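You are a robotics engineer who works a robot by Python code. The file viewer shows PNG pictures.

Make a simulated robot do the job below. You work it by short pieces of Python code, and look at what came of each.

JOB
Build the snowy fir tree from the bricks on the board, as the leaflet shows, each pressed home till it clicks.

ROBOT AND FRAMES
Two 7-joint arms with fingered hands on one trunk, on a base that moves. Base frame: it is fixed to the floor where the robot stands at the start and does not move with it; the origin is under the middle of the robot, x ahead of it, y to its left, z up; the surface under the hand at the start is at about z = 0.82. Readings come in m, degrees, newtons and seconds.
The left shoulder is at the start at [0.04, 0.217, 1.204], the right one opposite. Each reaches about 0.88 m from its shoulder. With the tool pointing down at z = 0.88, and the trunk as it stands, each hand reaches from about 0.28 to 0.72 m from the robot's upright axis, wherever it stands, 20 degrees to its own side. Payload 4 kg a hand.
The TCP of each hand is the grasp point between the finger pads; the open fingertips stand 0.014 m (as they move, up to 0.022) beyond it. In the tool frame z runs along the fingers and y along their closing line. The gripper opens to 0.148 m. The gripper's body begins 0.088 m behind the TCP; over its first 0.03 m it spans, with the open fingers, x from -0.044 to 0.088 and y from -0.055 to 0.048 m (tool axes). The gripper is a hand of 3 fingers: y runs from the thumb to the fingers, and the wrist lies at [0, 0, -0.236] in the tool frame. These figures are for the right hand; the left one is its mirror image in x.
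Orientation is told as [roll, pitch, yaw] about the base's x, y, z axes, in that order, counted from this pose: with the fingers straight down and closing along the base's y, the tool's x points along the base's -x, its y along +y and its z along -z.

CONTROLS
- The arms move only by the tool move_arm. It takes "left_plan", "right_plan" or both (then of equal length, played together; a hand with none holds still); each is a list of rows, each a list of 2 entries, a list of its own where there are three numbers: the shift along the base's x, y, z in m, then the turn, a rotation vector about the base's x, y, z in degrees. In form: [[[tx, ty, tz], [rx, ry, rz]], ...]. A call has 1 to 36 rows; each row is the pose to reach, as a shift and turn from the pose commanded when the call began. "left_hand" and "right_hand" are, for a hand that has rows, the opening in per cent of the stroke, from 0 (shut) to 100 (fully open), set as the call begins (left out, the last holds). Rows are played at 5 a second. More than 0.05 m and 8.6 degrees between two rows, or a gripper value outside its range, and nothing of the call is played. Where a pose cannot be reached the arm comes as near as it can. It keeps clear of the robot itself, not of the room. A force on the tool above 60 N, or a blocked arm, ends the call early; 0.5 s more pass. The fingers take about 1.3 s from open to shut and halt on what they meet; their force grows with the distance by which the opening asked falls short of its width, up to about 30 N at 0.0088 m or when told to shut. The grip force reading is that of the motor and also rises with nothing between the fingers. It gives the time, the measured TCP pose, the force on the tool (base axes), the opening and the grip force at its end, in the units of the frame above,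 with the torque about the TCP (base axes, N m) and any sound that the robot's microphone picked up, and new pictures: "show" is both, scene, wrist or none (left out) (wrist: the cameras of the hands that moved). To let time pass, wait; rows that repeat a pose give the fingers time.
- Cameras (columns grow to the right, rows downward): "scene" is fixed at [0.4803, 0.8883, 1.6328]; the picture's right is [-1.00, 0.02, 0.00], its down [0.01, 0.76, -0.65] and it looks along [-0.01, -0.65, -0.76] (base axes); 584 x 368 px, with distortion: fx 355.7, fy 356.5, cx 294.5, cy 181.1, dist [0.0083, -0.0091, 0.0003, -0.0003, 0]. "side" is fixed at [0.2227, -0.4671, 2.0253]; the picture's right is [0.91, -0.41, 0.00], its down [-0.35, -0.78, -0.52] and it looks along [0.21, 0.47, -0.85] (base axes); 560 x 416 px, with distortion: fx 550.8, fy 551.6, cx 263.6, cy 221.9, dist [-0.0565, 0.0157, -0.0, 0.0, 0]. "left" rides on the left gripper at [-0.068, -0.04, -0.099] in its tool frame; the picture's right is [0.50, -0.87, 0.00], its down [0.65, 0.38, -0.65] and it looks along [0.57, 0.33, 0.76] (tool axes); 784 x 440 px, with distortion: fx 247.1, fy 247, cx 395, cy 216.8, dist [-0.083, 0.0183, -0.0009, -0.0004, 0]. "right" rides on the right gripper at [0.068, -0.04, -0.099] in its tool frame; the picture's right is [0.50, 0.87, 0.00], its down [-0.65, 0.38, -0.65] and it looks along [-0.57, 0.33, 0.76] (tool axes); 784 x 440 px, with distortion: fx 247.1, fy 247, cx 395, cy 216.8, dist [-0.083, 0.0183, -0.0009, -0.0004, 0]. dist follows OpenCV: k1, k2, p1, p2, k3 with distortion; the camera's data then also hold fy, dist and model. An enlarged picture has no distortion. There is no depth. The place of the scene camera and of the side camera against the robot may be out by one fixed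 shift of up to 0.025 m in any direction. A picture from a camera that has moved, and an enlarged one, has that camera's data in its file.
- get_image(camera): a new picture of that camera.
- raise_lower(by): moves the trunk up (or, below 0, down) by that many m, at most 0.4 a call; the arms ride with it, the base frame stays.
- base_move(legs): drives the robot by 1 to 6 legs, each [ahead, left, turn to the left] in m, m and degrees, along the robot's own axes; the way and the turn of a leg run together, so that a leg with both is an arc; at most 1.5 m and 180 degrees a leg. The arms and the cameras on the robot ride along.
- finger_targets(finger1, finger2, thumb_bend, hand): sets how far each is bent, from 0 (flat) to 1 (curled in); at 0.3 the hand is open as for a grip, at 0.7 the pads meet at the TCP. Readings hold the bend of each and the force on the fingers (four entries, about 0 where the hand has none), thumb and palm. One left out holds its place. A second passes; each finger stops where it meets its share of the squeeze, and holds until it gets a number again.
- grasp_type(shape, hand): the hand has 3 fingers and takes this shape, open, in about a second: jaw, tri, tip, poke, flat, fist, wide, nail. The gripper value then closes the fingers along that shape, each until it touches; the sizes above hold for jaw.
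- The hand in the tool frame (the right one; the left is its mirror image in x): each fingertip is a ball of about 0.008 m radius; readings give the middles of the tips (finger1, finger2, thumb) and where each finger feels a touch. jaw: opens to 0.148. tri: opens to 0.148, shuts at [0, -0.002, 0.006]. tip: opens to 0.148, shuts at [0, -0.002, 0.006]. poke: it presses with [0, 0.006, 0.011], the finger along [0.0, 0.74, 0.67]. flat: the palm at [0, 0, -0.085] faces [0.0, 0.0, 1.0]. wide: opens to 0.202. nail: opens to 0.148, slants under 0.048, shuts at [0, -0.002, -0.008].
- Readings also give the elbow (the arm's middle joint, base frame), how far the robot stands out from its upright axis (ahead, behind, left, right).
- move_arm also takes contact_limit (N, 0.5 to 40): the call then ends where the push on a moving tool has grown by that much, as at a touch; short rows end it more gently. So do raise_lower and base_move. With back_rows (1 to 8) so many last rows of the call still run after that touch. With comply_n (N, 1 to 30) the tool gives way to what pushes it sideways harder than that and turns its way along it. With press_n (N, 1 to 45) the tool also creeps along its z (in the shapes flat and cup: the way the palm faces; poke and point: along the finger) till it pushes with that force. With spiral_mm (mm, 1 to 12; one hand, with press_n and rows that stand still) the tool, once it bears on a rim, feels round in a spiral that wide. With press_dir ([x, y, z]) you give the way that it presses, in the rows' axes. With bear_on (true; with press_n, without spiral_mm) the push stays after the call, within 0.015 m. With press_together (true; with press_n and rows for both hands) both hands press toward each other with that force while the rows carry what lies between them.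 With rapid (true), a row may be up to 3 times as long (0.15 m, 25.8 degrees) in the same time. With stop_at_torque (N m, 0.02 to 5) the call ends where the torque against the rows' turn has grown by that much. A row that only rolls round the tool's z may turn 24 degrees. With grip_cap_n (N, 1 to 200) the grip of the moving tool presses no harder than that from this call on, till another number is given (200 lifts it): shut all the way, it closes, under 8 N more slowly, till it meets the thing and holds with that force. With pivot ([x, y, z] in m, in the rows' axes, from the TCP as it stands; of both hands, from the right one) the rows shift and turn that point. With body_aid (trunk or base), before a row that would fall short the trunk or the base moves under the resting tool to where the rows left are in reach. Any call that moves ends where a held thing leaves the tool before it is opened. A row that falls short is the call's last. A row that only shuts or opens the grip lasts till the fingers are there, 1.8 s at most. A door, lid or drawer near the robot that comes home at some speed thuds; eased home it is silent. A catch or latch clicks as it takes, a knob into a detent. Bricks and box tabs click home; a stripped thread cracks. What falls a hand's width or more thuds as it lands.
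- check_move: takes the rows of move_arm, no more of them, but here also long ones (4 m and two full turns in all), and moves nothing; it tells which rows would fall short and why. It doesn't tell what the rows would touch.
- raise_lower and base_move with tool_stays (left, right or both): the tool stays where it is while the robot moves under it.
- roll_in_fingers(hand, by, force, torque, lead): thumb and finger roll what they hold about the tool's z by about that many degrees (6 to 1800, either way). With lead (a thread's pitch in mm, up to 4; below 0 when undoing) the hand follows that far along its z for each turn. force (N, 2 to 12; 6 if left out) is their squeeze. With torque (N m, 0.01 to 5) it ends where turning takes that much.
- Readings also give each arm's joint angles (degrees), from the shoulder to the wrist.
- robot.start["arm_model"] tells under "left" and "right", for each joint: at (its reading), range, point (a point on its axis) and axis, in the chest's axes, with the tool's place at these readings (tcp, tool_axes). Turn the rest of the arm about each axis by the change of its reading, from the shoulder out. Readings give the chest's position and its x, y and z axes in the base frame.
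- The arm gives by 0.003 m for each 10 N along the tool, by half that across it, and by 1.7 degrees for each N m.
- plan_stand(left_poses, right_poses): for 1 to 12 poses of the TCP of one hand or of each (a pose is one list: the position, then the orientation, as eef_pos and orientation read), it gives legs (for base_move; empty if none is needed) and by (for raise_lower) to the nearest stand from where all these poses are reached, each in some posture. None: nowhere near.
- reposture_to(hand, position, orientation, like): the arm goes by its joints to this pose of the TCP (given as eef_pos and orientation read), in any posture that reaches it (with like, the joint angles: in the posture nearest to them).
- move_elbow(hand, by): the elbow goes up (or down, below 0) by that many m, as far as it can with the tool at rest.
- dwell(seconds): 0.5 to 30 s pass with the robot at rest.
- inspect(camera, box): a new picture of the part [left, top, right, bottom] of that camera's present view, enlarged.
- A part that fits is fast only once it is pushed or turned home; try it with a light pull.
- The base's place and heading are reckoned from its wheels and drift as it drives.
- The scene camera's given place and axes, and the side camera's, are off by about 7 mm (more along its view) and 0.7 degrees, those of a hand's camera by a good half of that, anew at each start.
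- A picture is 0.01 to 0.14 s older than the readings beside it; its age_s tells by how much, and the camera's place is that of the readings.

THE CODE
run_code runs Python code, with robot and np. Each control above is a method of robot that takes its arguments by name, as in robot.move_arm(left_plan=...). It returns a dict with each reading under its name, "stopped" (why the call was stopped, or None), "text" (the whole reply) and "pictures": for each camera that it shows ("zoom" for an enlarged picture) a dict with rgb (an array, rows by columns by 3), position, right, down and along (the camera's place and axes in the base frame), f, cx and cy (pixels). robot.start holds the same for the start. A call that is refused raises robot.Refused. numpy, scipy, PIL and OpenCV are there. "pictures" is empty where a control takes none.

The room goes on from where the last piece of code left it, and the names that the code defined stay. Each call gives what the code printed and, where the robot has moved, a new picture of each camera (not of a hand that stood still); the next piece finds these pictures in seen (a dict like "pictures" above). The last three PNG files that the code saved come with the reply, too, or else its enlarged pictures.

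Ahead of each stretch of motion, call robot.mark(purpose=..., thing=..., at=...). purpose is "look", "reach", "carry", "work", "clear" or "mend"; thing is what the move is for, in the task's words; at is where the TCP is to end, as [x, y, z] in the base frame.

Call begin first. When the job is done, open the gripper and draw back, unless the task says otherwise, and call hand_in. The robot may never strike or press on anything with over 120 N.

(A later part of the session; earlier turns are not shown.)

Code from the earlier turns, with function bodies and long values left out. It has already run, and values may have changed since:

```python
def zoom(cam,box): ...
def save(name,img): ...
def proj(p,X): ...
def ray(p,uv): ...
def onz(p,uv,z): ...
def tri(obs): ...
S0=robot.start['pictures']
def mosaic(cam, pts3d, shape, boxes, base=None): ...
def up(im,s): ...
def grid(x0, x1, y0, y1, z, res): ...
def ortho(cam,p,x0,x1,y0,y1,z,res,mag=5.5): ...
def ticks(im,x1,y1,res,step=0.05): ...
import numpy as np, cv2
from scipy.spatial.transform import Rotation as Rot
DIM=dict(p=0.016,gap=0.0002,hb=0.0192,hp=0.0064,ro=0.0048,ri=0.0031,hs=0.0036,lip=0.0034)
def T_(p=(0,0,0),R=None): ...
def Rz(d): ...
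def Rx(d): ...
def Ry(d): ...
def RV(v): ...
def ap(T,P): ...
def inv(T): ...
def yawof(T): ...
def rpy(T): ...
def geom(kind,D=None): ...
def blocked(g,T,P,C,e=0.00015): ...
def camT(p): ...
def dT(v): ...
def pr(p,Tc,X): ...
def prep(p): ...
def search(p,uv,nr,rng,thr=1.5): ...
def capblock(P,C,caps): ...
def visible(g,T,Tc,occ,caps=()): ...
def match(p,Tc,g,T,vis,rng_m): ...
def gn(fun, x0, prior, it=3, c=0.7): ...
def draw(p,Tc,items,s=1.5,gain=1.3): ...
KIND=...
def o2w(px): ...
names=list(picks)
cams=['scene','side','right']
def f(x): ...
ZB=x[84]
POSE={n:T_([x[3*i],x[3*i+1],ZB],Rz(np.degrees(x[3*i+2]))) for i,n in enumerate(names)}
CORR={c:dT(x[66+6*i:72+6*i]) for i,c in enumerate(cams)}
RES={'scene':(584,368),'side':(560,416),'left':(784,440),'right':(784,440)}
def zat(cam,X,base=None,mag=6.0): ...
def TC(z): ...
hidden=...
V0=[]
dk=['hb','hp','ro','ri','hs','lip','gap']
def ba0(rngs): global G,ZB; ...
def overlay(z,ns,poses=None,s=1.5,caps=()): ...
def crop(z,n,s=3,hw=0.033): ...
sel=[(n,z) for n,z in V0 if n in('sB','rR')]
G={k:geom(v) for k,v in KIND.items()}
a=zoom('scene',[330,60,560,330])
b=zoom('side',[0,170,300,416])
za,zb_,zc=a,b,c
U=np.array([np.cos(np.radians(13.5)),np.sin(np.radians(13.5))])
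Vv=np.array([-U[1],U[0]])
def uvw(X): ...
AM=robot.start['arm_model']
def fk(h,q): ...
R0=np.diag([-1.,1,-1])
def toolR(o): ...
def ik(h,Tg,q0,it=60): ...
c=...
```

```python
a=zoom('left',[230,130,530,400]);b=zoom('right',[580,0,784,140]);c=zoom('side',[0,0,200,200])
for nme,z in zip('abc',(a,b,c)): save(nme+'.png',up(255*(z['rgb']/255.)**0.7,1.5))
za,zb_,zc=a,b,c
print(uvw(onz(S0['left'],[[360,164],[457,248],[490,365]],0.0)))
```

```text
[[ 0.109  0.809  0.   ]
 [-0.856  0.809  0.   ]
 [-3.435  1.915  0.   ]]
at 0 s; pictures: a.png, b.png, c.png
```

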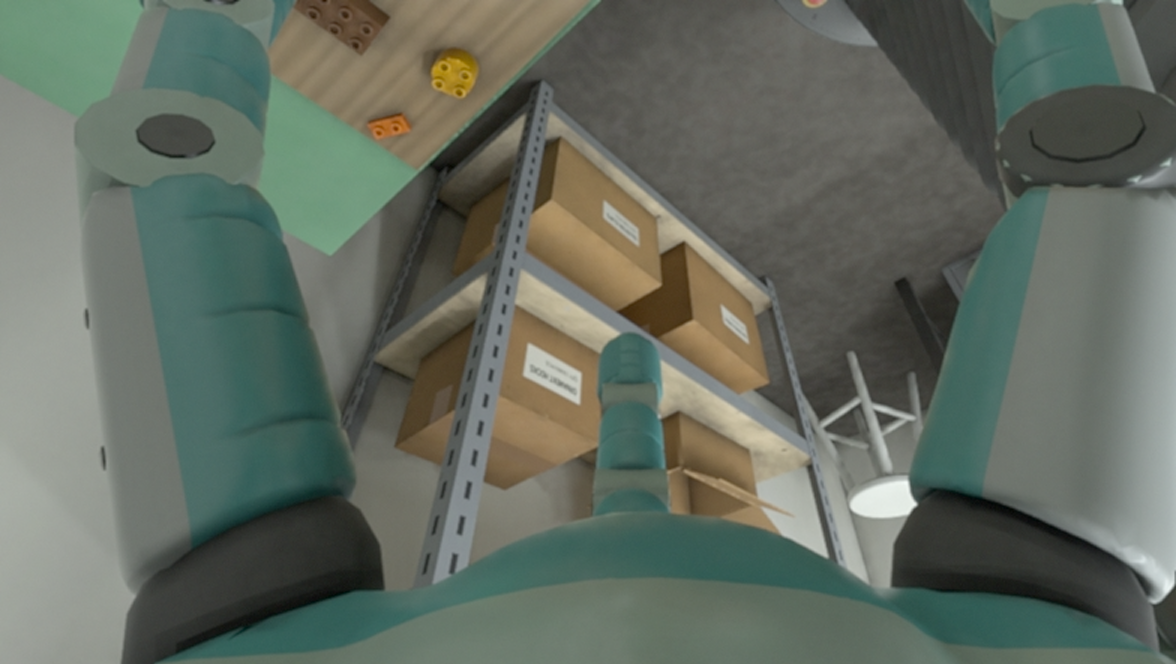

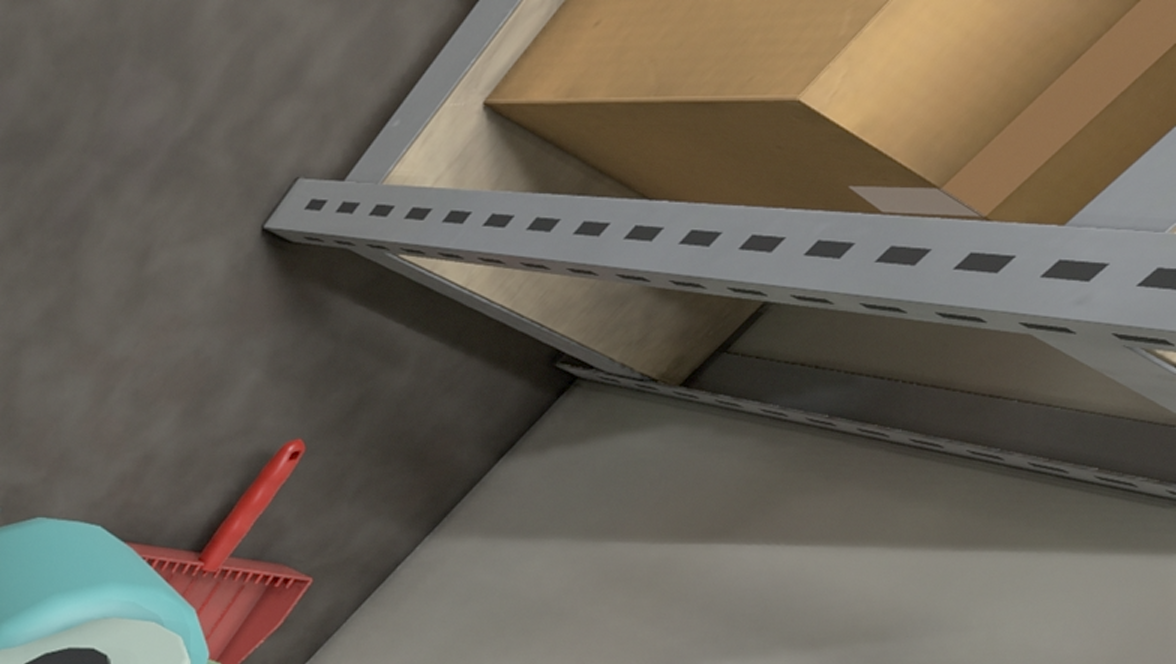

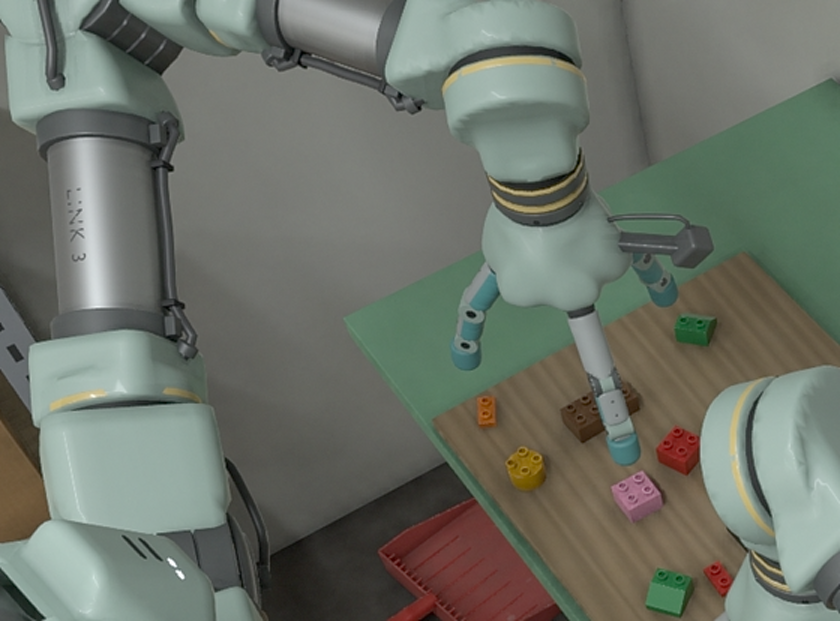

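```python
def Tof(r,h): return T_(r[h+'_eef_pos'],toolR(r[h+'_orientation']))
def row(Ta,Tb): return [[float(v) for v in Tb[:3,3]-Ta[:3,3]],[float(v) for v in np.degrees(Rot.from_matrix(Tb[:3,:3]@Ta[:3,:3].T).as_rotvec())]]
c=0.09*U+0.125*Vv; Tst=T_([c[0],c[1],0],Rz(14.5)); print(c)
def tp(n,dz=0.02,y=None,d=0):
    y=(yawof(POSE[n])+60)%180-60 if y is None else y
    return inv(Tst)@T_(ap(POSE[n],[d,0,dz]),toolR([0,0,y]))
for h,ns in (('left',['brown','w28','sE','sF','rL','o12','yel','r22']),('right',['g28','g24','w26','g22','b22','sA','sB','sC','sD','rR','b12'])):
    T0=Tof(robot.start,h)
    for n in ns:
        r=robot.check_move(**{h+'_plan':[row(T0,T) for T in (tp(n,0.1),tp(n),tp(n,0.12),tp('base',0.14,d=0.056),tp('base',0.04,d=0.056),tp('base',0.04,d=-0.056))]})
        print(h,n,r['text'][:400])
```

```text
[0.05833262 0.14255632]
left brown left hand would fall short: row 4, 5, 6 (row 4: joint 1, 2 at its end (1 is at the shoulder); short by 0.179 m and 1.0 degrees; the last pose is in reach with the trunk moved by 0.05 m; with body_aid the robot looks for a place from which the rows are in reach)
left fingertips at the last pose, as now bent (base frame): [[0.525, 0.071, 0.868], [0.383, 0.064, 0.868], [0.459, -0.055, 0.867]]
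left w28 left hand would fall short: row 1, 2, 3, 4, 5, 6 (row 1: joint 1, 2 at its end (1 is at the shoulder); short by 0.084 m and 4.0 degrees; the last pose is in reach with the trunk moved by 0.05 m; with body_aid the robot looks for a place from which the rows are in reach)
left fingertips at the last pose, as now bent (base frame): [[0.525, 0.071, 0.868], [0.383, 0.064, 0.868], [0.459, -0.055, 0.867]
left sE left hand would fall short: row 1, 2, 3, 4, 5, 6 (row 1: joint 1, 2 at its end (1 is at the shoulder); short by 0.039 m and 4.0 degrees; the last pose is in reach with the trunk moved by 0.05 m; with body_aid the robot looks for a place from which the rows are in reach)
left fingertips at the last pose, as now bent (base frame): [[0.525, 0.071, 0.868], [0.383, 0.064, 0.868], [0.459, -0.055, 0.867]
left sF left hand would fall short: row 2, 4, 5, 6 (row 2: joint 1, 2 at its end (1 is at the shoulder); short by 0.027 m and 0.0 degrees; the last pose is in reach with the trunk moved by 0.05 m; with body_aid the robot looks for a place from which the rows are in reach)
left fingertips at the last pose, as now bent (base frame): [[0.525, 0.071, 0.868], [0.383, 0.064, 0.868], [0.459, -0.055, 0.867]]
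left rL left hand would fall short: row 1, 2, 3, 4, 5, 6 (row 1: joint 1, 2 at its end (1 is at the shoulder); short by 0.054 m and 1.0 degrees; the last pose is in reach with the trunk moved by 0.05 m; with body_aid the robot looks for a place from which the rows are in reach)
left fingertips at the last pose, as now bent (base frame): [[0.525, 0.071, 0.868], [0.383, 0.064, 0.868], [0.459, -0.055, 0.867]
left o12 left hand would fall short: row 4, 5, 6 (row 4: joint 1, 2 at its end (1 is at the shoulder); short by 0.173 m and 13.0 degrees; the last pose is in reach with the trunk moved by 0.05 m; with body_aid the robot looks for a place from which the rows are in reach)
left fingertips at the last pose, as now bent (base frame): [[0.525, 0.071, 0.868], [0.383, 0.064, 0.868], [0.459, -0.055, 0.867]]
left yel left hand would fall short: row 4, 5, 6 (row 4: joint 1, 2 at its end (1 is at the shoulder); short by 0.181 m and 8.0 degrees; the last pose is in reach with the trunk moved by 0.05 m; with body_aid the robot looks for a place from which the rows are in reach)
left fingertips at the last pose, as now bent (base frame): [[0.525, 0.071, 0.868], [0.383, 0.064, 0.868], [0.459, -0.055, 0.867]]
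left r22 left hand would fall short: row 2, 4, 5, 6 (row 2: joint 1, 2 at its end (1 is at the shoulder); short by 0.016 m and 0.0 degrees; the last pose is in reach with the trunk moved by 0.05 m; with body_aid the robot looks for a place from which the rows are in reach)
left fingertips at the last pose, as now bent (base frame): [[0.525, 0.071, 0.868], [0.383, 0.064, 0.868], [0.459, -0.055, 0.867]]
right g28 every row is in reach
right fingertips at the last pose, as now bent (base frame): [[0.384, 0.065, 0.868], [0.526, 0.071, 0.868], [0.461, -0.055, 0.868]]
right g24 every row is in reach
right fingertips at the last pose, as now bent (base frame): [[0.384, 0.065, 0.868], [0.526, 0.071, 0.868], [0.461, -0.055, 0.868]]
right w26 every row is in reach
right fingertips at the last pose, as now bent (base frame): [[0.384, 0.065, 0.868], [0.526, 0.071, 0.868], [0.461, -0.055, 0.868]]
right g22 every row is in reach
right fingertips at the last pose, as now bent (base frame): [[0.384, 0.065, 0.868], [0.526, 0.071, 0.868], [0.461, -0.055, 0.868]]
right b22 every row is in reach
right fingertips at the last pose, as now bent (base frame): [[0.384, 0.065, 0.868], [0.526, 0.071, 0.868], [0.461, -0.055, 0.868]]
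right sA every row is in reach
right fingertips at the last pose, as now bent (base frame): [[0.384, 0.065, 0.868], [0.526, 0.071, 0.868], [0.461, -0.055, 0.868]]
right sB every row is in reach
right fingertips at the last pose, as now bent (base frame): [[0.384, 0.065, 0.868], [0.526, 0.071, 0.868], [0.461, -0.055, 0.868]]
right sC every row is in reach
right fingertips at the last pose, as now bent (base frame): [[0.384, 0.065, 0.868], [0.526, 0.071, 0.868], [0.461, -0.055, 0.868]]
right sD every row is in reach
right fingertips at the last pose, as now bent (base frame): [[0.384, 0.065, 0.868], [0.526, 0.071, 0.868], [0.461, -0.055, 0.868]]
right rR right hand would fall short: row 1, 3 (row 1: joint 4 at its end (1 is at the shoulder); short by 0.021 m and 4.0 degrees; another posture of the arm reaches the last pose; with body_aid the robot looks for a place from which the rows are in reach)
right fingertips at the last pose, as now bent (base frame): [[0.384, 0.065, 0.868], [0.526, 0.071, 0.868], [0.461, -0.055, 0.868]]
right b12 every row is in reach
right fingertips at the last pose, as now bent (base frame): [[0.384, 0.065, 0.868], [0.526, 0.071, 0.868], [0.461, -0.055, 0.868]]
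at 0 s; pictures: scene, side
```

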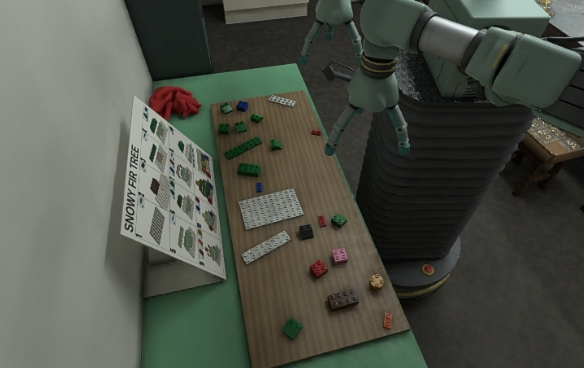

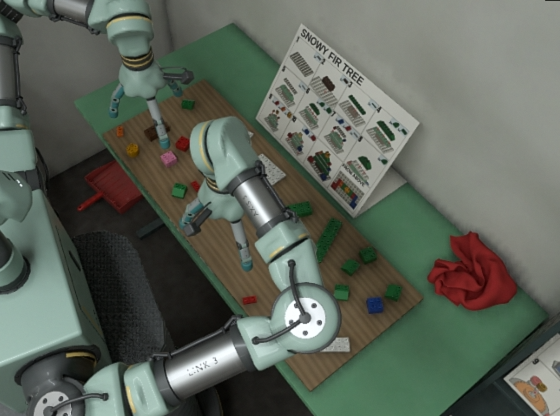

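```python
Tch=T_([0.005,0.002,1.204])
for seed in ([75,50,-85,110,-130,100,0],[75,50,85,110,130,100,0],[75,50,-85,110,-130,100,-100]):
    print('seed',seed)
    q=seed
    for nm,T in [('hov',tp('brown',0.17)),('brown',tp('brown')),('base',tp('base')),('far',tp('base',0.06,d=0.056)),('w28',tp('w28')),('sE',tp('sE')),('sF',tp('sF')),('rL',tp('rL',y=9)),('o12',tp('o12')),('pres',tp('base',y=107,d=-0.07))]:
        q,e=ik('left',inv(Tch)@T,q); print(nm,q.round(),round(e,4),(fk('left',q)[1][3]+[0,0,1.204]).round(2))
print(tp('brown',0.17))
```

```text
seed [75, 50, -85, 110, -130, 100, 0]
hov [  99.   64.  -95.  118. -121.  111.  -71.] 0.0 [0.22 0.53 1.23]
brown [  79.   62.  -99.  115. -129.   90.  -62.] 0.0 [0.23 0.52 1.16]
base [  79.   14.  -95.   84. -129.   97.  -47.] 0.0 [0.39 0.28 1.14]
far [  84.   11.  -95.   69. -124.   99.  -59.] 0.0002 [0.4  0.25 1.17]
w28 [  79.   27.  -94.   82. -128.   96.  -45.] 0.0 [0.37 0.35 1.14]
sE [  72.   34.  -94.  129. -144.  107.    5.] 0.0 [0.34 0.4  1.11]
sF [  78.   50.  -92.   81. -124.   93.  -46.] 0.0 [0.29 0.47 1.15]
rL [  78.   31.  -99.  119. -136.   98.  -36.] 0.0 [0.36 0.38 1.14]
o12 [  86.   79. -111.  124. -129.   83.  -95.] 0.0 [0.13 0.57 1.19]
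pres [  71.   18.  -86.  101. -145.  112.   48.] 0.0001 [0.37 0.3  1.09]
seed [75, 50, 85, 110, 130, 100, 0]
hov [ 71. -23.  58. 118.  21. 164. 109.] 0.0228 [0.37 0.1  1.11]
brown [ 45. -22.  52. 115.  51. 164. 127.] 0.0 [0.29 0.1  0.97]
base [ 40. -23.  16.  88.  53. 164. 172.] 0.1976 [0.28 0.08 0.96]
far [ 52. -23.  13.  69.  64. 164. 172.] 0.1457 [0.32 0.08 1.02]
w28 [ 45. -21.  19.  81.  63. 164. 172.] 0.124 [0.3  0.09 0.98]
sE [ 25. -23.  19. 136.  24. 164. 168.] 0.3029 [0.21 0.08 0.91]
sF [ 49.  -3.  35.  80.  65. 164. 172.] 0.1194 [0.33 0.21 0.98]
rL [ 30. -23.  22. 127.  29. 164. 137.] 0.2932 [0.23 0.08 0.92]
o12 [ 48. -16.  67. 124.  49. 162.  76.] 0.0 [0.31 0.14 0.97]
pres [ 61. -23.  59. 137. -14. 164. 172.] 0.4246 [0.35 0.1  1.05]
seed [75, 50, -85, 110, -130, 100, -100]
hov [  87.   64.  -80.  118. -128.  120.  -76.] 0.0002 [0.22 0.53 1.2 ]
brown [  66.   62.  -82.  115. -136.   99.  -67.] 0.0001 [0.22 0.52 1.13]
base [  72.   14.  -84.   84. -142.  109.  -54.] 0.0 [0.38 0.28 1.1 ]
far [  78.   10.  -83.   69. -138.  109.  -65.] 0.0002 [0.39 0.25 1.13]
w28 [  71.   27.  -81.   82. -141.  107.  -52.] 0.0 [0.36 0.35 1.1 ]
sE [  62.   34.  -82.  129. -154.  121.   -6.] 0.0 [0.32 0.39 1.06]
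sF [  67.   49.  -73.   81. -137.  105.  -53.] 0.0 [0.28 0.47 1.11]
rL [  68.   32.  -85.  119. -147.  113.  -47.] 0.0 [0.34 0.38 1.09]
o12 [  66.   79.  -88.  124. -132.   89.  -99.] 0.0001 [0.12 0.57 1.17]
pres [  63.   16.  -75.  101. -159.  125.   37.] 0.0 [0.36 0.29 1.05]
[[-0.99994371 -0.01061045  0.          0.41204732]
 [-0.01061045  0.99994371  0.          0.32672035]
 [ 0.          0.         -1.          1.00235617]
 [ 0.          0.          0.          1.        ]]
at 0 s; pictures: none, as the robot has not moved
```

```python
LOG=[]
def rd(r,h):
    print(h,'t',r['time'],'pos',r[h+'_eef_pos'],'ori',r[h+'_orientation'],'F',r[h+'_force'],'w',r[h+'_width'],'gf',r[h+'_grip_force'],'stop',r['stopped'])
    print('  bend',r[h+'_bend'],'tips',r[h+'_fingertips'],'ff',r[h+'_finger forces'],'q',r[h+'_joint angles'])
robot.mark(purpose='reach',thing='brown 2x4 brick',at=[0.412,0.327,1.02])
r=robot.reposture_to(hand='left',position=[0.412,0.327,1.02],orientation=[0,0,0.6],like=[99,64,-95,118,-121,111,-71])
print(r['text']); LOG.append(r)
```

```text
time: 5.6
left_eef_pos: [0.4133, 0.3259, 1.0208]
left_orientation: [0.0, 0.0, 0.6]
left_force: [-0.9, -0.5, 0.0]
left_ft_torque: [-0.02, 0.02, 0.0]
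left_width: 0.1477
left_grip_force: 0.1
left_shape: jaw
left_bend: [0.3, 0.3, 0.3]
left_finger forces: [0.1, 0.1, 0.0, 0.0, 0.0, 0.0]
left_fingertips: [[-0.0713, 0.0414, 0.0064], [0.0716, 0.0412, 0.0063], [-0.0005, -0.0814, 0.0056]]
left_joint angles: [100.7, 64.5, -93.1, 118.9, -120.7, 114.2, -72.6]
left_elbow: [0.2234, 0.533, 1.2363]
right_eef_pos: [0.3828, 0.0208, 1.1406]
right_orientation: [0.0, 0.1, -0.1]
right_force: [-0.7, 0.4, 0.5]
right_ft_torque: [0.04, 0.02, 0.02]
right_width: 0.1478
right_grip_force: 0.0
right_shape: jaw
right_bend: [0.3, 0.3, 0.3]
right_finger forces: [0.0, 0.0, 0.0, 0.0, 0.0, 0.0]
right_fingertips: [[0.0711, 0.0411, 0.0063], [-0.0713, 0.041, 0.0058], [0.0001, -0.0814, 0.0054]]
right_joint angles: [103.9, 9.6, -73.5, 104.5, -119.4, 131.3, 141.4]
right_elbow: [0.3954, -0.2498, 1.3056]
trunk travel left (down, up): [-0.375, 0.131]
robot x, y, heading: [0.002, 0.0016, -0.2]
stands out: [0.507, 0.276, 0.603, 0.309]
chest position: [0.005, 0.002, 1.2042]
chest axes: [[1.0, 0.0, -0.0042], [0.0, 1.0, -0.0016], [0.0042, 0.0016, 1.0]]
at 6 s; pictures: scene, left, side
```

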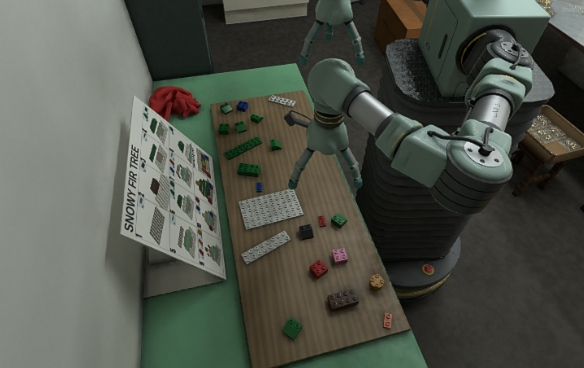

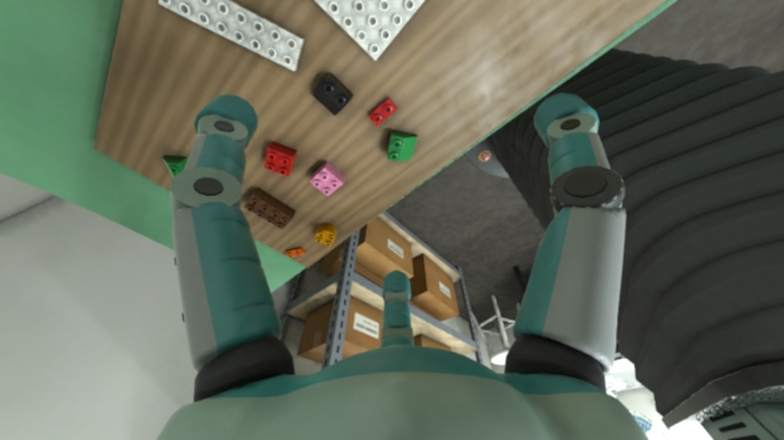

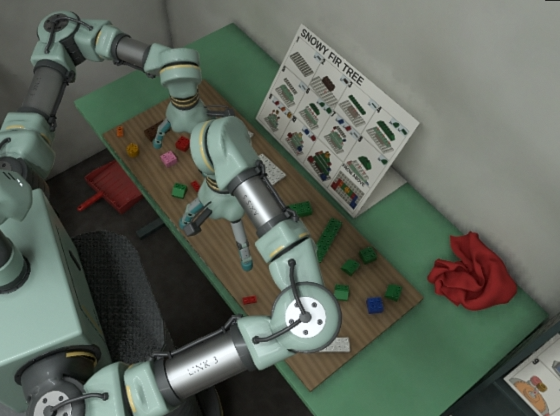

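```python
src2=r'''
XN={h:None for h in ('left','right')}
def fingercaps(r,h):
    T=Tof(r,h);caps=[]
    for t in r[h+'_fingertips']:
        t=np.array(t);rad=np.hypot(t[0],t[1]);d=np.r_[t[:2]/max(rad,1e-6),0]
        k1=t+[0,0,-0.020]+d*(0.004 if rad<0.06 else 0);k2=d*(0.028+0.5*rad+0.004)+[0,0,-0.045];b=d*0.032+[0,0,-0.09]
        caps+=[(ap(T,t),ap(T,k1),0.0105),(ap(T,k1),ap(T,k2),0.012),(ap(T,k2),ap(T,b),0.013)]
    caps.append((ap(T,[0,0,-0.13]),ap(T,[0,0,-0.26]),0.052))
    return caps
def gmag(z):
    if 'gm' not in z:
        im=prep(z);g=np.sqrt((cv2.Sobel(im,-1,1,0)**2+cv2.Sobel(im,-1,0,1)**2).sum(2))/8
        z['gm']=cv2.GaussianBlur(np.minimum(g,5),(0,0),1.5)
    return z['gm']
def zbox(cam,base,Tc,P,margin=0.008,maxmag=6):
    Tn=camT(base)@inv(Tc);Pn=ap(Tn,P);dep=(Pn-base['position'])@base['along']
    if dep.min()<0.02: return None
    x=(Pn-base['position'])
    if (np.hypot(x@base['right'],x@base['down'])/dep).max()>2.0: return None
    u=proj(base,Pn);W,H=RES[cam];m=margin*base['f']/dep.mean();lo=u.min(0)-m;hi=u.max(0)+m;c=(lo+hi)/2
    if not(5<c[0]<W-5 and 5<c[1]<H-5): return None
    s=min(1,max((hi[0]-lo[0])/W,(hi[1]-lo[1])/H,1/maxmag));bw,bh=W*s,H*s
    x=min(max(c[0]-bw/2,0),W-bw);y=min(max(c[1]-bh/2,0),H-bh)
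    z=zoom(cam,[round(x),round(y),round(x+bw),round(y+bh)]);z['cam']=cam;return z
def locate(cam,r,ns,guess=None,span=0.012,caps=None,rngs=(0.002,0.0012,0.0008,0.0006),ret=False):
    base=robot.get_image(camera=cam)['pictures'][cam]
    Tc=guess(camT(base)) if guess else camT(base)@CORR[cam]
    if caps is None:
        caps=[]
        if cam in('left','right'):
            Tw=Tc@inv(camT(base)@CORR[cam]);caps=[(ap(Tw,a),ap(Tw,b),q) for a,b,q in fingercaps(r,cam)]
    Vs=[]
    for n in ns:
        v=visible(G[n],POSE[n],Tc,[(G[m],POSE[m]) for m in POSE if m!=n],caps)
        if v.sum()<50: continue
        z=zbox(cam,base,Tc,ap(POSE[n],G[n]['P'][v]),0.004+span)
        if z: Vs.append((n,z,v))
    if span>0:
        best=(-1,None)
        for dx in np.arange(-span,span+1e-6,0.001):
            for dy in np.arange(-span,span+1e-6,0.001):
                Tq=T_([dx,dy,0])@Tc;s=0
                for n,z,v in Vs:
                    u=pr(z,Tq,ap(POSE[n],G[n]['P'][v][::2])).astype(np.float32)
                    s+=cv2.remap(gmag(z),u[:,:1],u[:,1:],cv2.INTER_LINEAR).mean()
                if s>best[0]: best=(s,Tq)
        Tc=best[1]
    for rg in rngs:
        M=[(n,z,match(z,Tc,G[n],POSE[n],v,rg)) for n,z,v in Vs];M=[m for m in M if m[2]]
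        def fun(x):
            return (np.concatenate([((pr(z,Tc@dT(x),ap(POSE[n],G[n]['P'][m['idx']]))-m['q'])*m['nr']).sum(1) for n,z,m in M]),np.concatenate([m['w'] for n,z,m in M]))
        x,res,cov=gn(fun,np.zeros(6),np.array([0.01]*3+[0.03]*3));Tc=Tc@dT(x)
    print(cam,'located',[n for n,z,m in M],'res',np.median(abs(res)).round(2),'n',len(res),'sd',(np.sqrt(np.diag(cov))[:3]*1e3).round(2))
    return dict(cam=cam,Tc=Tc,Tn=camT(base),Tt=Tof(r,cam) if cam in('left','right') else None,cov=cov,Vs=Vs)
def showloc(L,name,k=6):
    ims=[cv2.resize(draw(z,L['Tc'],[(ap(POSE[n],G[n]['P'][v]),(255,0,255))],1),(522,293),interpolation=cv2.INTER_AREA) for n,z,v in L['Vs'][:k]]
    while len(ims)%3: ims.append(ims[0]*0)
    save(name,np.vstack([np.hstack(ims[i:i+3]) for i in range(0,len(ims),3)]))
def pv(T): return (T[:3,3]*1e3).round(1).tolist(),np.degrees(Rot.from_matrix(T[:3,:3]).as_rotvec()).round(2).tolist()
'''
exec(src2)
L0=locate('left',r,names); showloc(L0,'a.png'); print(pv(inv(L0['Tn'])@L0['Tc']))
R0_=locate('right',r,names,span=0.003); print(pv(inv(R0_['Tn'])@R0_['Tc']),pv(CORR['right']))
```

```text
left located ['w28', 'sE', 'black', 'rL', 'o12', 'yel', 'r22', 'pink', 'brown'] res 1.08 n 1592 sd [0.19 0.11 0.1 ]
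([-1.3, 1.0, 0.1], [-0.02, 0.17, 0.05])
right located ['base', 'w28', 'g28', 'g24', 'w26', 'g22', 'b22', 'sA', 'sB', 'sC', 'sD', 'sE', 'black', 'rL', 'rR', 'b12'] res 0.22 n 5751 sd [0.06 0.08 0.02]
([0.6, -0.4, 0.1], [0.24, -0.08, -0.1]) ([0.9, 0.2, -0.2], [0.32, -0.12, -0.1])
at 6 s; pictures: a.png
```

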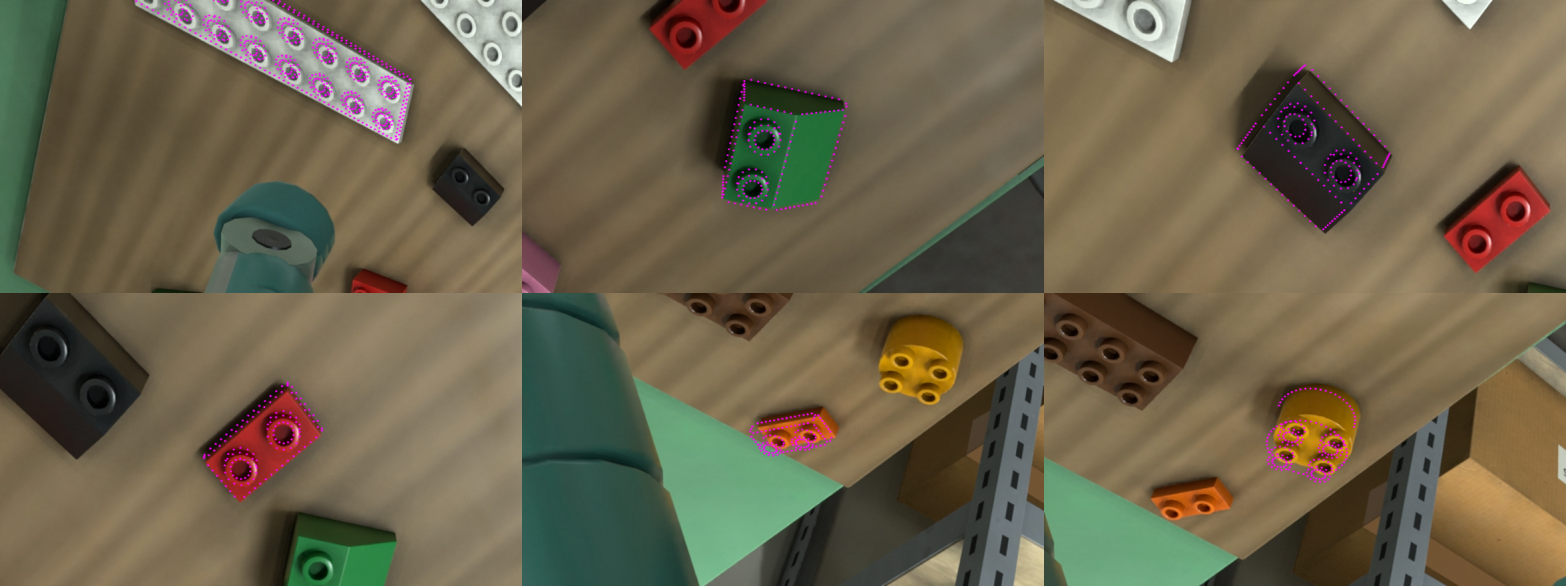

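```python
def gn(fun,x0,prior,it=3,c=0.7):
    x=x0.copy()
    for _ in range(it):
        r,w=fun(x);J=np.zeros((len(r),len(x)))
        for i in range(len(x)):
            y=x.copy();y[i]+=1e-6;J[:,i]=(fun(y)[0]-r)/1e-6
        cc=max(c,2.5*np.median(abs(r)))
        W=w/(1+(r/cc)**2)
        A=J.T@(J*W[:,None])+np.diag(1/prior**2);x=x-np.linalg.solve(A,J.T@(W*r)+x/prior**2)
    r,w=fun(x)
    return x,r,np.linalg.inv(A)
RG=(0.004,0.003,0.003,0.002,0.002,0.0015,0.0012,0.0008,0.0006)
L0=locate('left',r,names,rngs=RG); showloc(L0,'a.png'); print(pv(inv(L0['Tn'])@L0['Tc']))
```

```text
left located ['w28', 'sE', 'black', 'rL', 'o12', 'yel', 'r22', 'pink', 'brown'] res 0.28 n 2354 sd [0.1  0.06 0.05]
([-1.0, 1.0, -6.1], [-0.37, 0.07, 0.25])
at 6 s; pictures: a.png
```

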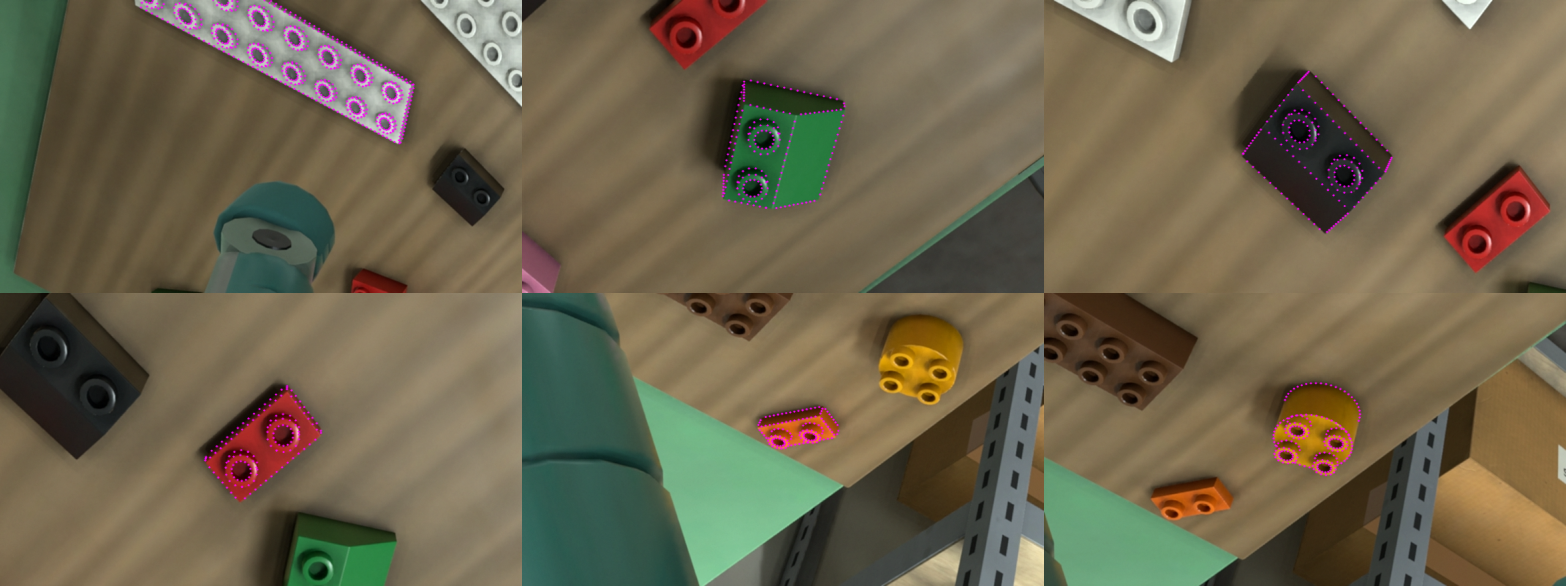

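```python
CORR['left']=inv(L0['Tn'])@L0['Tc']
PRE=[L0,R0_]
robot.mark(purpose='reach',thing='brown 2x4 brick',at=[0.376,0.562,1.02])
r=robot.base_move(legs=[[0.073,0.133,14.7]])
print(r['text'])
```

```text
time: 7.8
left_eef_pos: [0.3749, 0.5561, 1.0211]
left_orientation: [-0.2, -0.1, 15.0]
left_force: [-0.2, 0.7, -0.1]
left_ft_torque: [0.03, -0.01, 0.02]
left_width: 0.1477
left_grip_force: 0.0
left_shape: jaw
left_bend: [0.3, 0.3, 0.3]
left_finger forces: [0.0, 0.1, 0.0, 0.1, 0.1, 0.0]
left_fingertips: [[-0.0713, 0.0414, 0.0064], [0.0716, 0.0412, 0.0063], [-0.0005, -0.0814, 0.0056]]
left_joint angles: [100.7, 64.5, -93.1, 119.0, -120.7, 114.2, -72.6]
left_elbow: [0.1385, 0.7121, 1.2386]
right_eef_pos: [0.4225, 0.2513, 1.1404]
right_orientation: [0.0, 0.2, 14.3]
right_force: [-1.2, 0.1, 0.1]
right_ft_torque: [0.04, -0.01, -0.02]
right_width: 0.1478
right_grip_force: 0.1
right_shape: jaw
right_bend: [0.3, 0.3, 0.3]
right_finger forces: [0.0, 0.1, 0.0, 0.1, 0.1, 0.0]
right_fingertips: [[0.0711, 0.0411, 0.0063], [-0.0713, 0.041, 0.0058], [0.0001, -0.0814, 0.0054]]
right_joint angles: [103.9, 9.8, -73.4, 104.6, -119.4, 131.3, 141.4]
right_elbow: [0.4983, -0.005, 1.3014]
trunk travel left (down, up): [-0.376, 0.129]
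robot x, y, heading: [0.0558, 0.1405, 14.2]
stands out: [0.506, 0.276, 0.602, 0.311]
chest position: [0.0615, 0.1398, 1.2041]
chest axes: [[0.9685, 0.249, -0.0039], [-0.249, 0.9685, -0.0006], [0.0037, 0.0015, 1.0]]
at 8 s; pictures: scene, right, left, side
```

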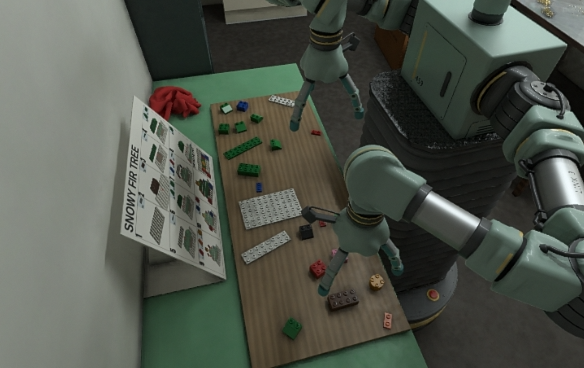

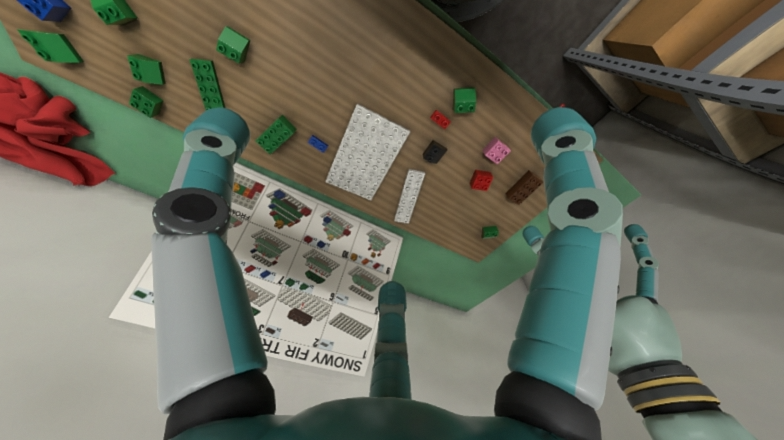

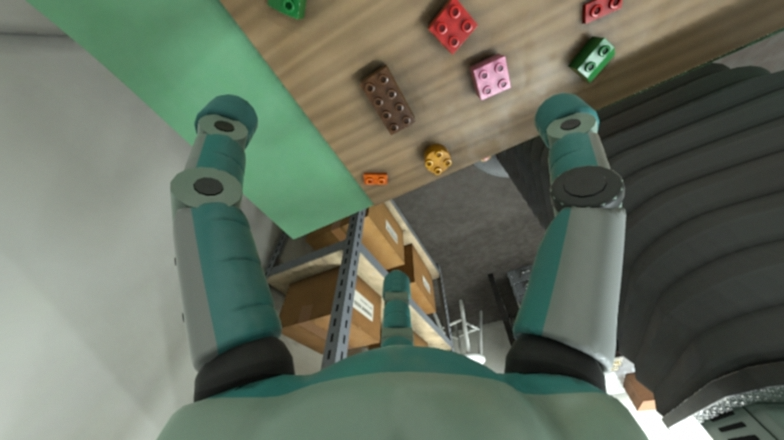

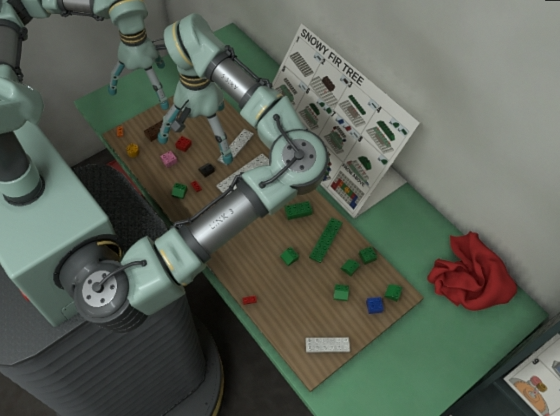

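```python
L1=locate('left',r,names,rngs=RG); R1=locate('right',r,names,rngs=RG)
for L in (L1,R1): print(pv(inv(L['Tn'])@L['Tc']), pv(L['Tc']@inv(CORR[L['cam']])@inv(L['Tn'])))
CAL=[L1,R1]
def ballpts(c,C,rad,n=40):
    d=c-C;D=np.linalg.norm(d);d/=D;a=np.cross(d,[0.3,0.2,1]);a/=np.linalg.norm(a);b=np.cross(d,a);th=np.arange(n)*2*np.pi/n
    return c-d*rad**2/D+rad*np.sqrt(1-(rad/D)**2)*(np.cos(th)[:,None]*a+np.sin(th)[:,None]*b)
ims=[]
for cam,h,L in (('left','left',L1),('scene','left',L1),('scene','right',R1)):
    base=robot.get_image(camera=cam)['pictures'][cam]; row_=[]
    Tt=L['Tc']@inv(CORR[h])@inv(L['Tn'])@L['Tt']
    Tc=camT(base)@CORR[cam] if cam=='scene' else camT(base)
    if cam!='scene': Tt=L['Tt']
    for t in r[h+'_fingertips']:
        c=ap(Tt,t); B=ballpts(c,Tc[:3,3],0.008); z=zbox(cam,base,Tc,B,0.008)
        im=draw(z,Tc,[(B,(255,0,255)),(c[None],(255,255,0))],1); u=pr(z,Tc,c[None])[0]
        sz=420 if cam!='scene' else 140
        row_.append(cv2.resize(cv2.getRectSubPix(im,(sz,sz),(float(u[0]),float(u[1]))),(400,400),interpolation=cv2.INTER_CUBIC))
    ims.append(np.hstack(row_))
save('a.png',np.vstack(ims))
```

```text
left located ['sE', 'rL', 'o12', 'yel', 'r22', 'pink', 'brown'] res 0.43 n 1561 sd [0.1  0.13 0.05]
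right located ['base', 'w28', 'g28', 'g24', 'g22', 'sA', 'sC', 'sD', 'sE', 'sF', 'black', 'rL', 'b12', 'r22', 'pink', 'brown'] res 0.23 n 5681 sd [0.04 0.08 0.02]
([0.1, 3.4, -3.3], [-0.28, 0.13, -0.07]) ([1.2, 0.3, -2.7], [0.13, -0.12, 0.28])
([1.1, -2.6, 0.3], [0.31, -0.0, -0.29]) ([-0.1, -2.9, -2.3], [-0.02, -0.03, 0.22])
at 8 s; pictures: a.png
```

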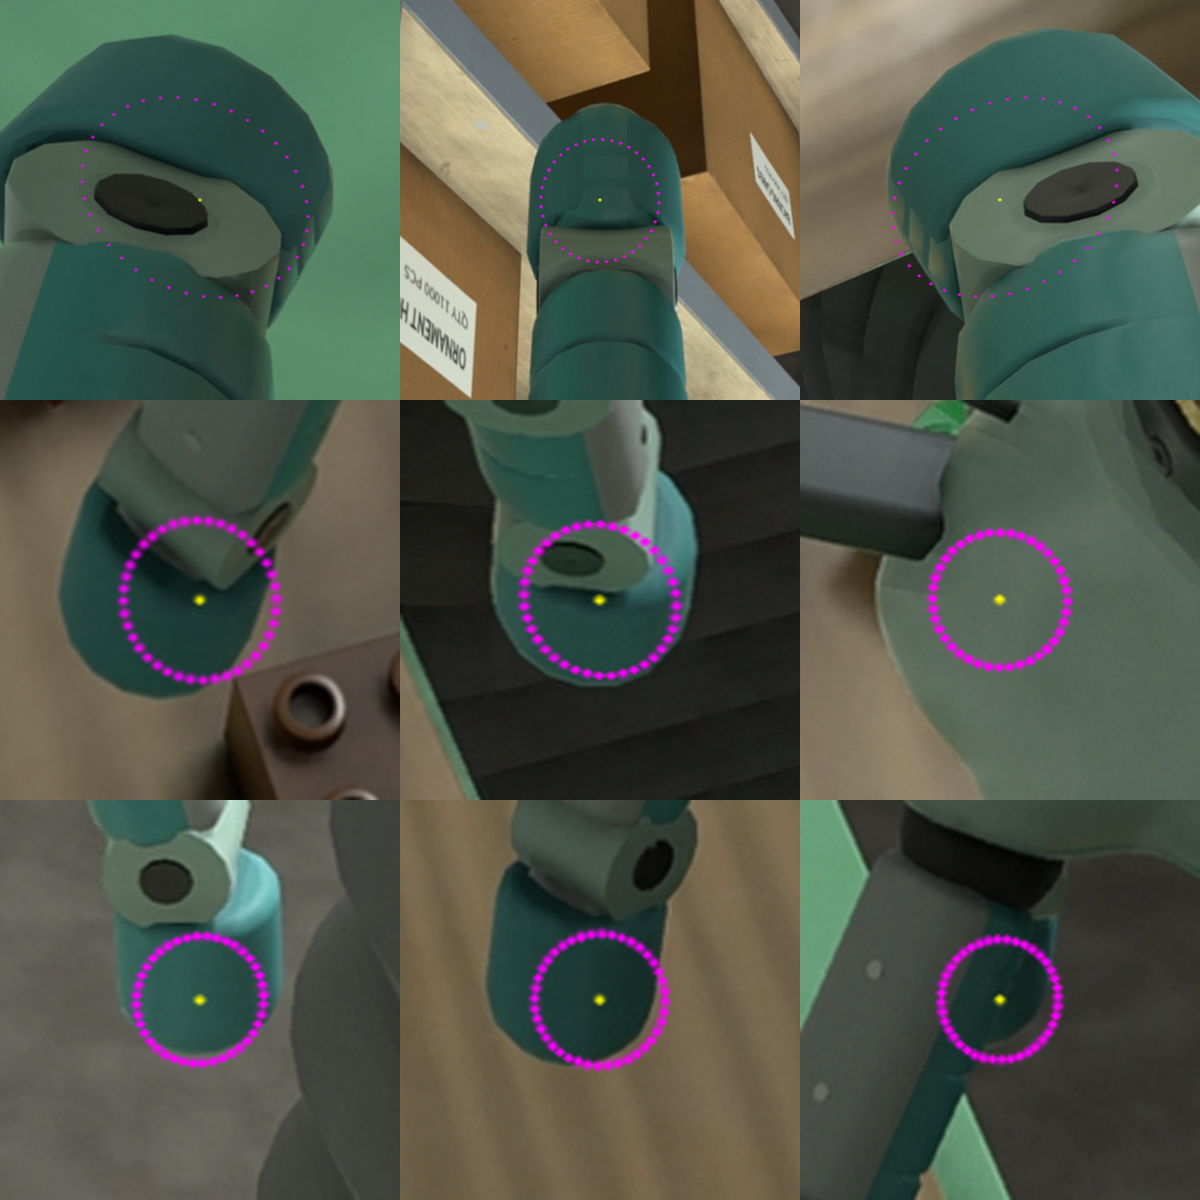

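```python
for L in PRE+CAL: print(L['cam'],((L['Tc'][:3,3]-L['Tn'][:3,3])*1e3).round(1),np.degrees(Rot.from_matrix(L['Tc'][:3,:3]@L['Tn'][:3,:3].T).as_rotvec()).round(2), pv(inv(L['Tt'])@L['Tn']))
ims=[];TIPZ=[]
for cam,h,L in (('right','right',R1),('side','left',L1),('side','right',R1)):
    base=robot.get_image(camera=cam)['pictures'][cam]; row_=[]
    Tt=L['Tc']@inv(CORR[h])@inv(L['Tn'])@L['Tt']
    Tc=camT(base)@CORR[cam] if cam=='side' else camT(base)
    if cam!='side': Tt=L['Tt']
    for t in r[h+'_fingertips']:
        c=ap(Tt,t); B=ballpts(c,Tc[:3,3],0.008); z=zbox(cam,base,Tc,B,0.008)
        im=draw(z,Tc,[(B,(255,0,255)),(c[None],(255,255,0))],1); u=pr(z,Tc,c[None])[0]
        sz=420 if cam!='side' else 140
        row_.append(cv2.resize(cv2.getRectSubPix(im,(sz,sz),(float(u[0]),float(u[1]))),(400,400),interpolation=cv2.INTER_CUBIC))
    ims.append(np.hstack(row_))
save('a.png',np.vstack(ims))
```

```text
left [ 3.3 -0.7  5.2] [-0.01  0.43 -0.14] ([-66.6, -37.7, -98.2], [-36.76, 21.33, -57.29])
right [-0.5  0.3 -0.3] [-0.23  0.15  0.03] ([68.0, -39.7, -99.2], [-36.8, -21.27, 57.44])
left [-0.4 -0.   4.7] [0.02 0.29 0.14] ([-68.2, -39.3, -98.8], [-37.06, 21.37, -57.29])
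right [-2.1 -0.4 -1.9] [-0.35  0.09  0.22] ([67.9, -38.7, -101.0], [-37.03, -21.3, 57.37])
at 8 s; pictures: a.png
```

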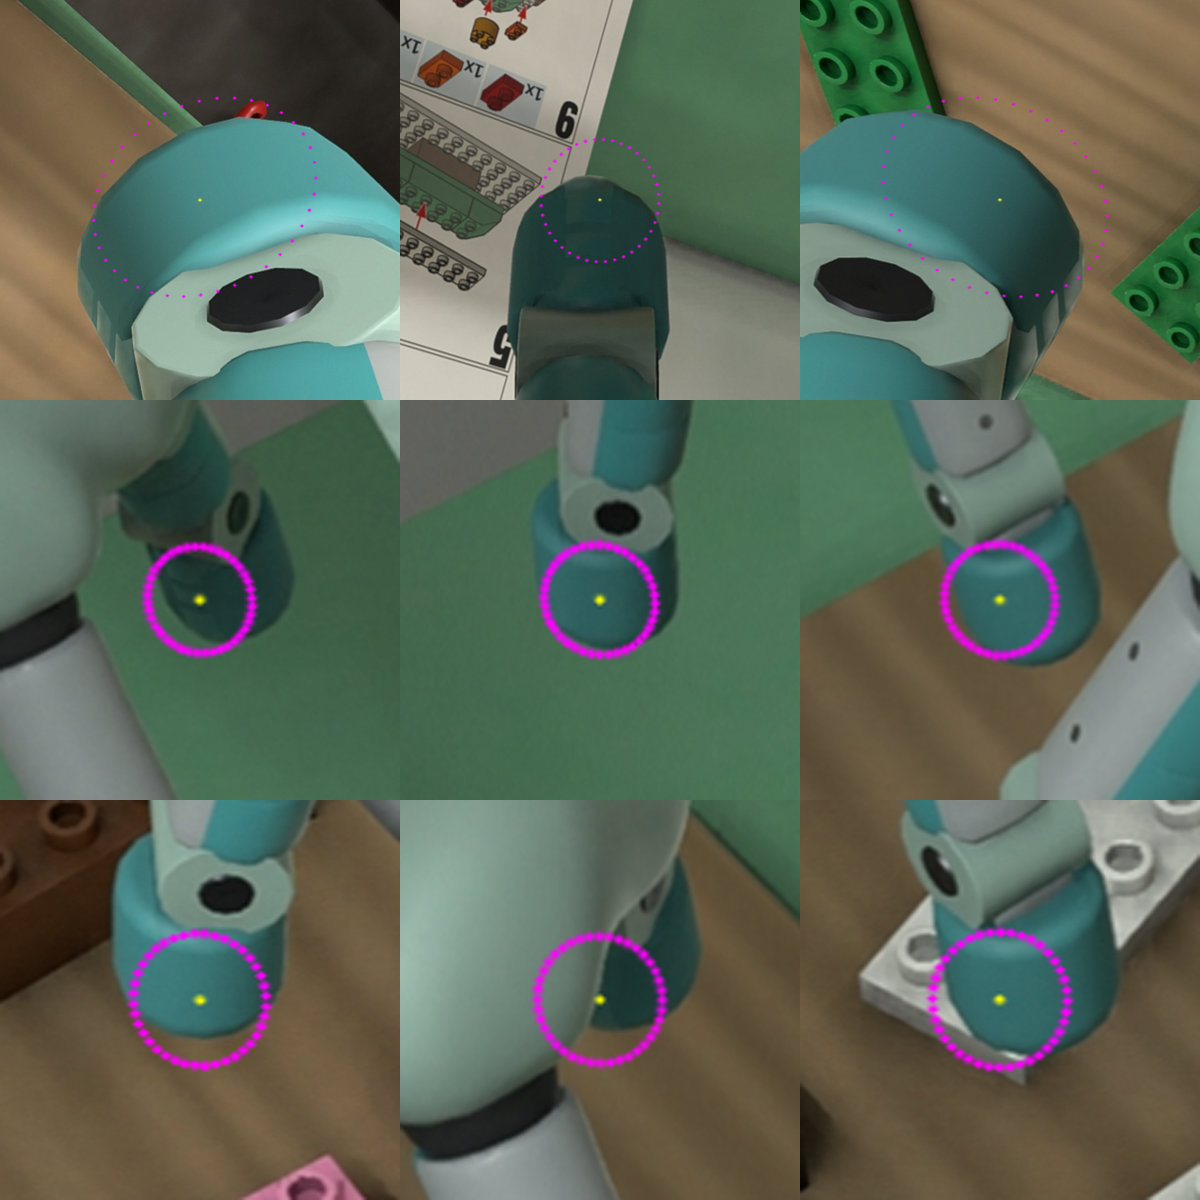

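```python
for h in ('left','right'):
    print(h,'with move',pv(inv(Tof(r,h))@camT(r['pictures'][h])) if h in r['pictures'] else None,'seen',pv(inv(Tof(r,h))@camT(seen[h])) if h in seen else None)
g=robot.get_image(camera='left'); print(g.keys(), g['text'])
print(g['pictures']['left']['position'], L1['Tn'][:3,3])
cm=robot.check_move(left_plan=[[[0,0,0],[0,0,0]]],right_plan=[[[0,0,0],[0,0,0]]]); print(cm)
```

```text
left with move None seen ([-68.2, -39.3, -98.8], [-37.06, 21.37, -57.29])
right with move None seen ([67.9, -38.7, -101.0], [-37.03, -21.3, 57.37])
dict_keys(['stopped', 'text', 'taken', 'pictures']) taken
[0.4507 0.5361 1.1202] [0.4507 0.5361 1.1202]
{'stopped': None, 'text': 'every row is in reach\nleft fingertips at the last pose, as now bent (base frame): [[0.432, 0.615, 1.014], [0.295, 0.578, 1.014], [0.395, 0.478, 1.014]]\nright fingertips at the last pose, as now bent (base frame): [[0.342, 0.274, 1.136], [0.479, 0.309, 1.136], [0.441, 0.172, 1.136]]', 'every row is in reach': '', 'left fingertips at the last pose, as now bent (base frame)': [[0.432, 0.615, 1.014], [0.295, 0.578, 1.014], [0.395, 0.478, 1.014]], 'right fingertips at the last pose, as now bent (base frame)': [[0.342, 0.274, 1.136], [0.479, 0.309, 1.136], [0.441, 0.172, 1.136]], 'pictures': {}}
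at 8 s; pictures: scene, side
```

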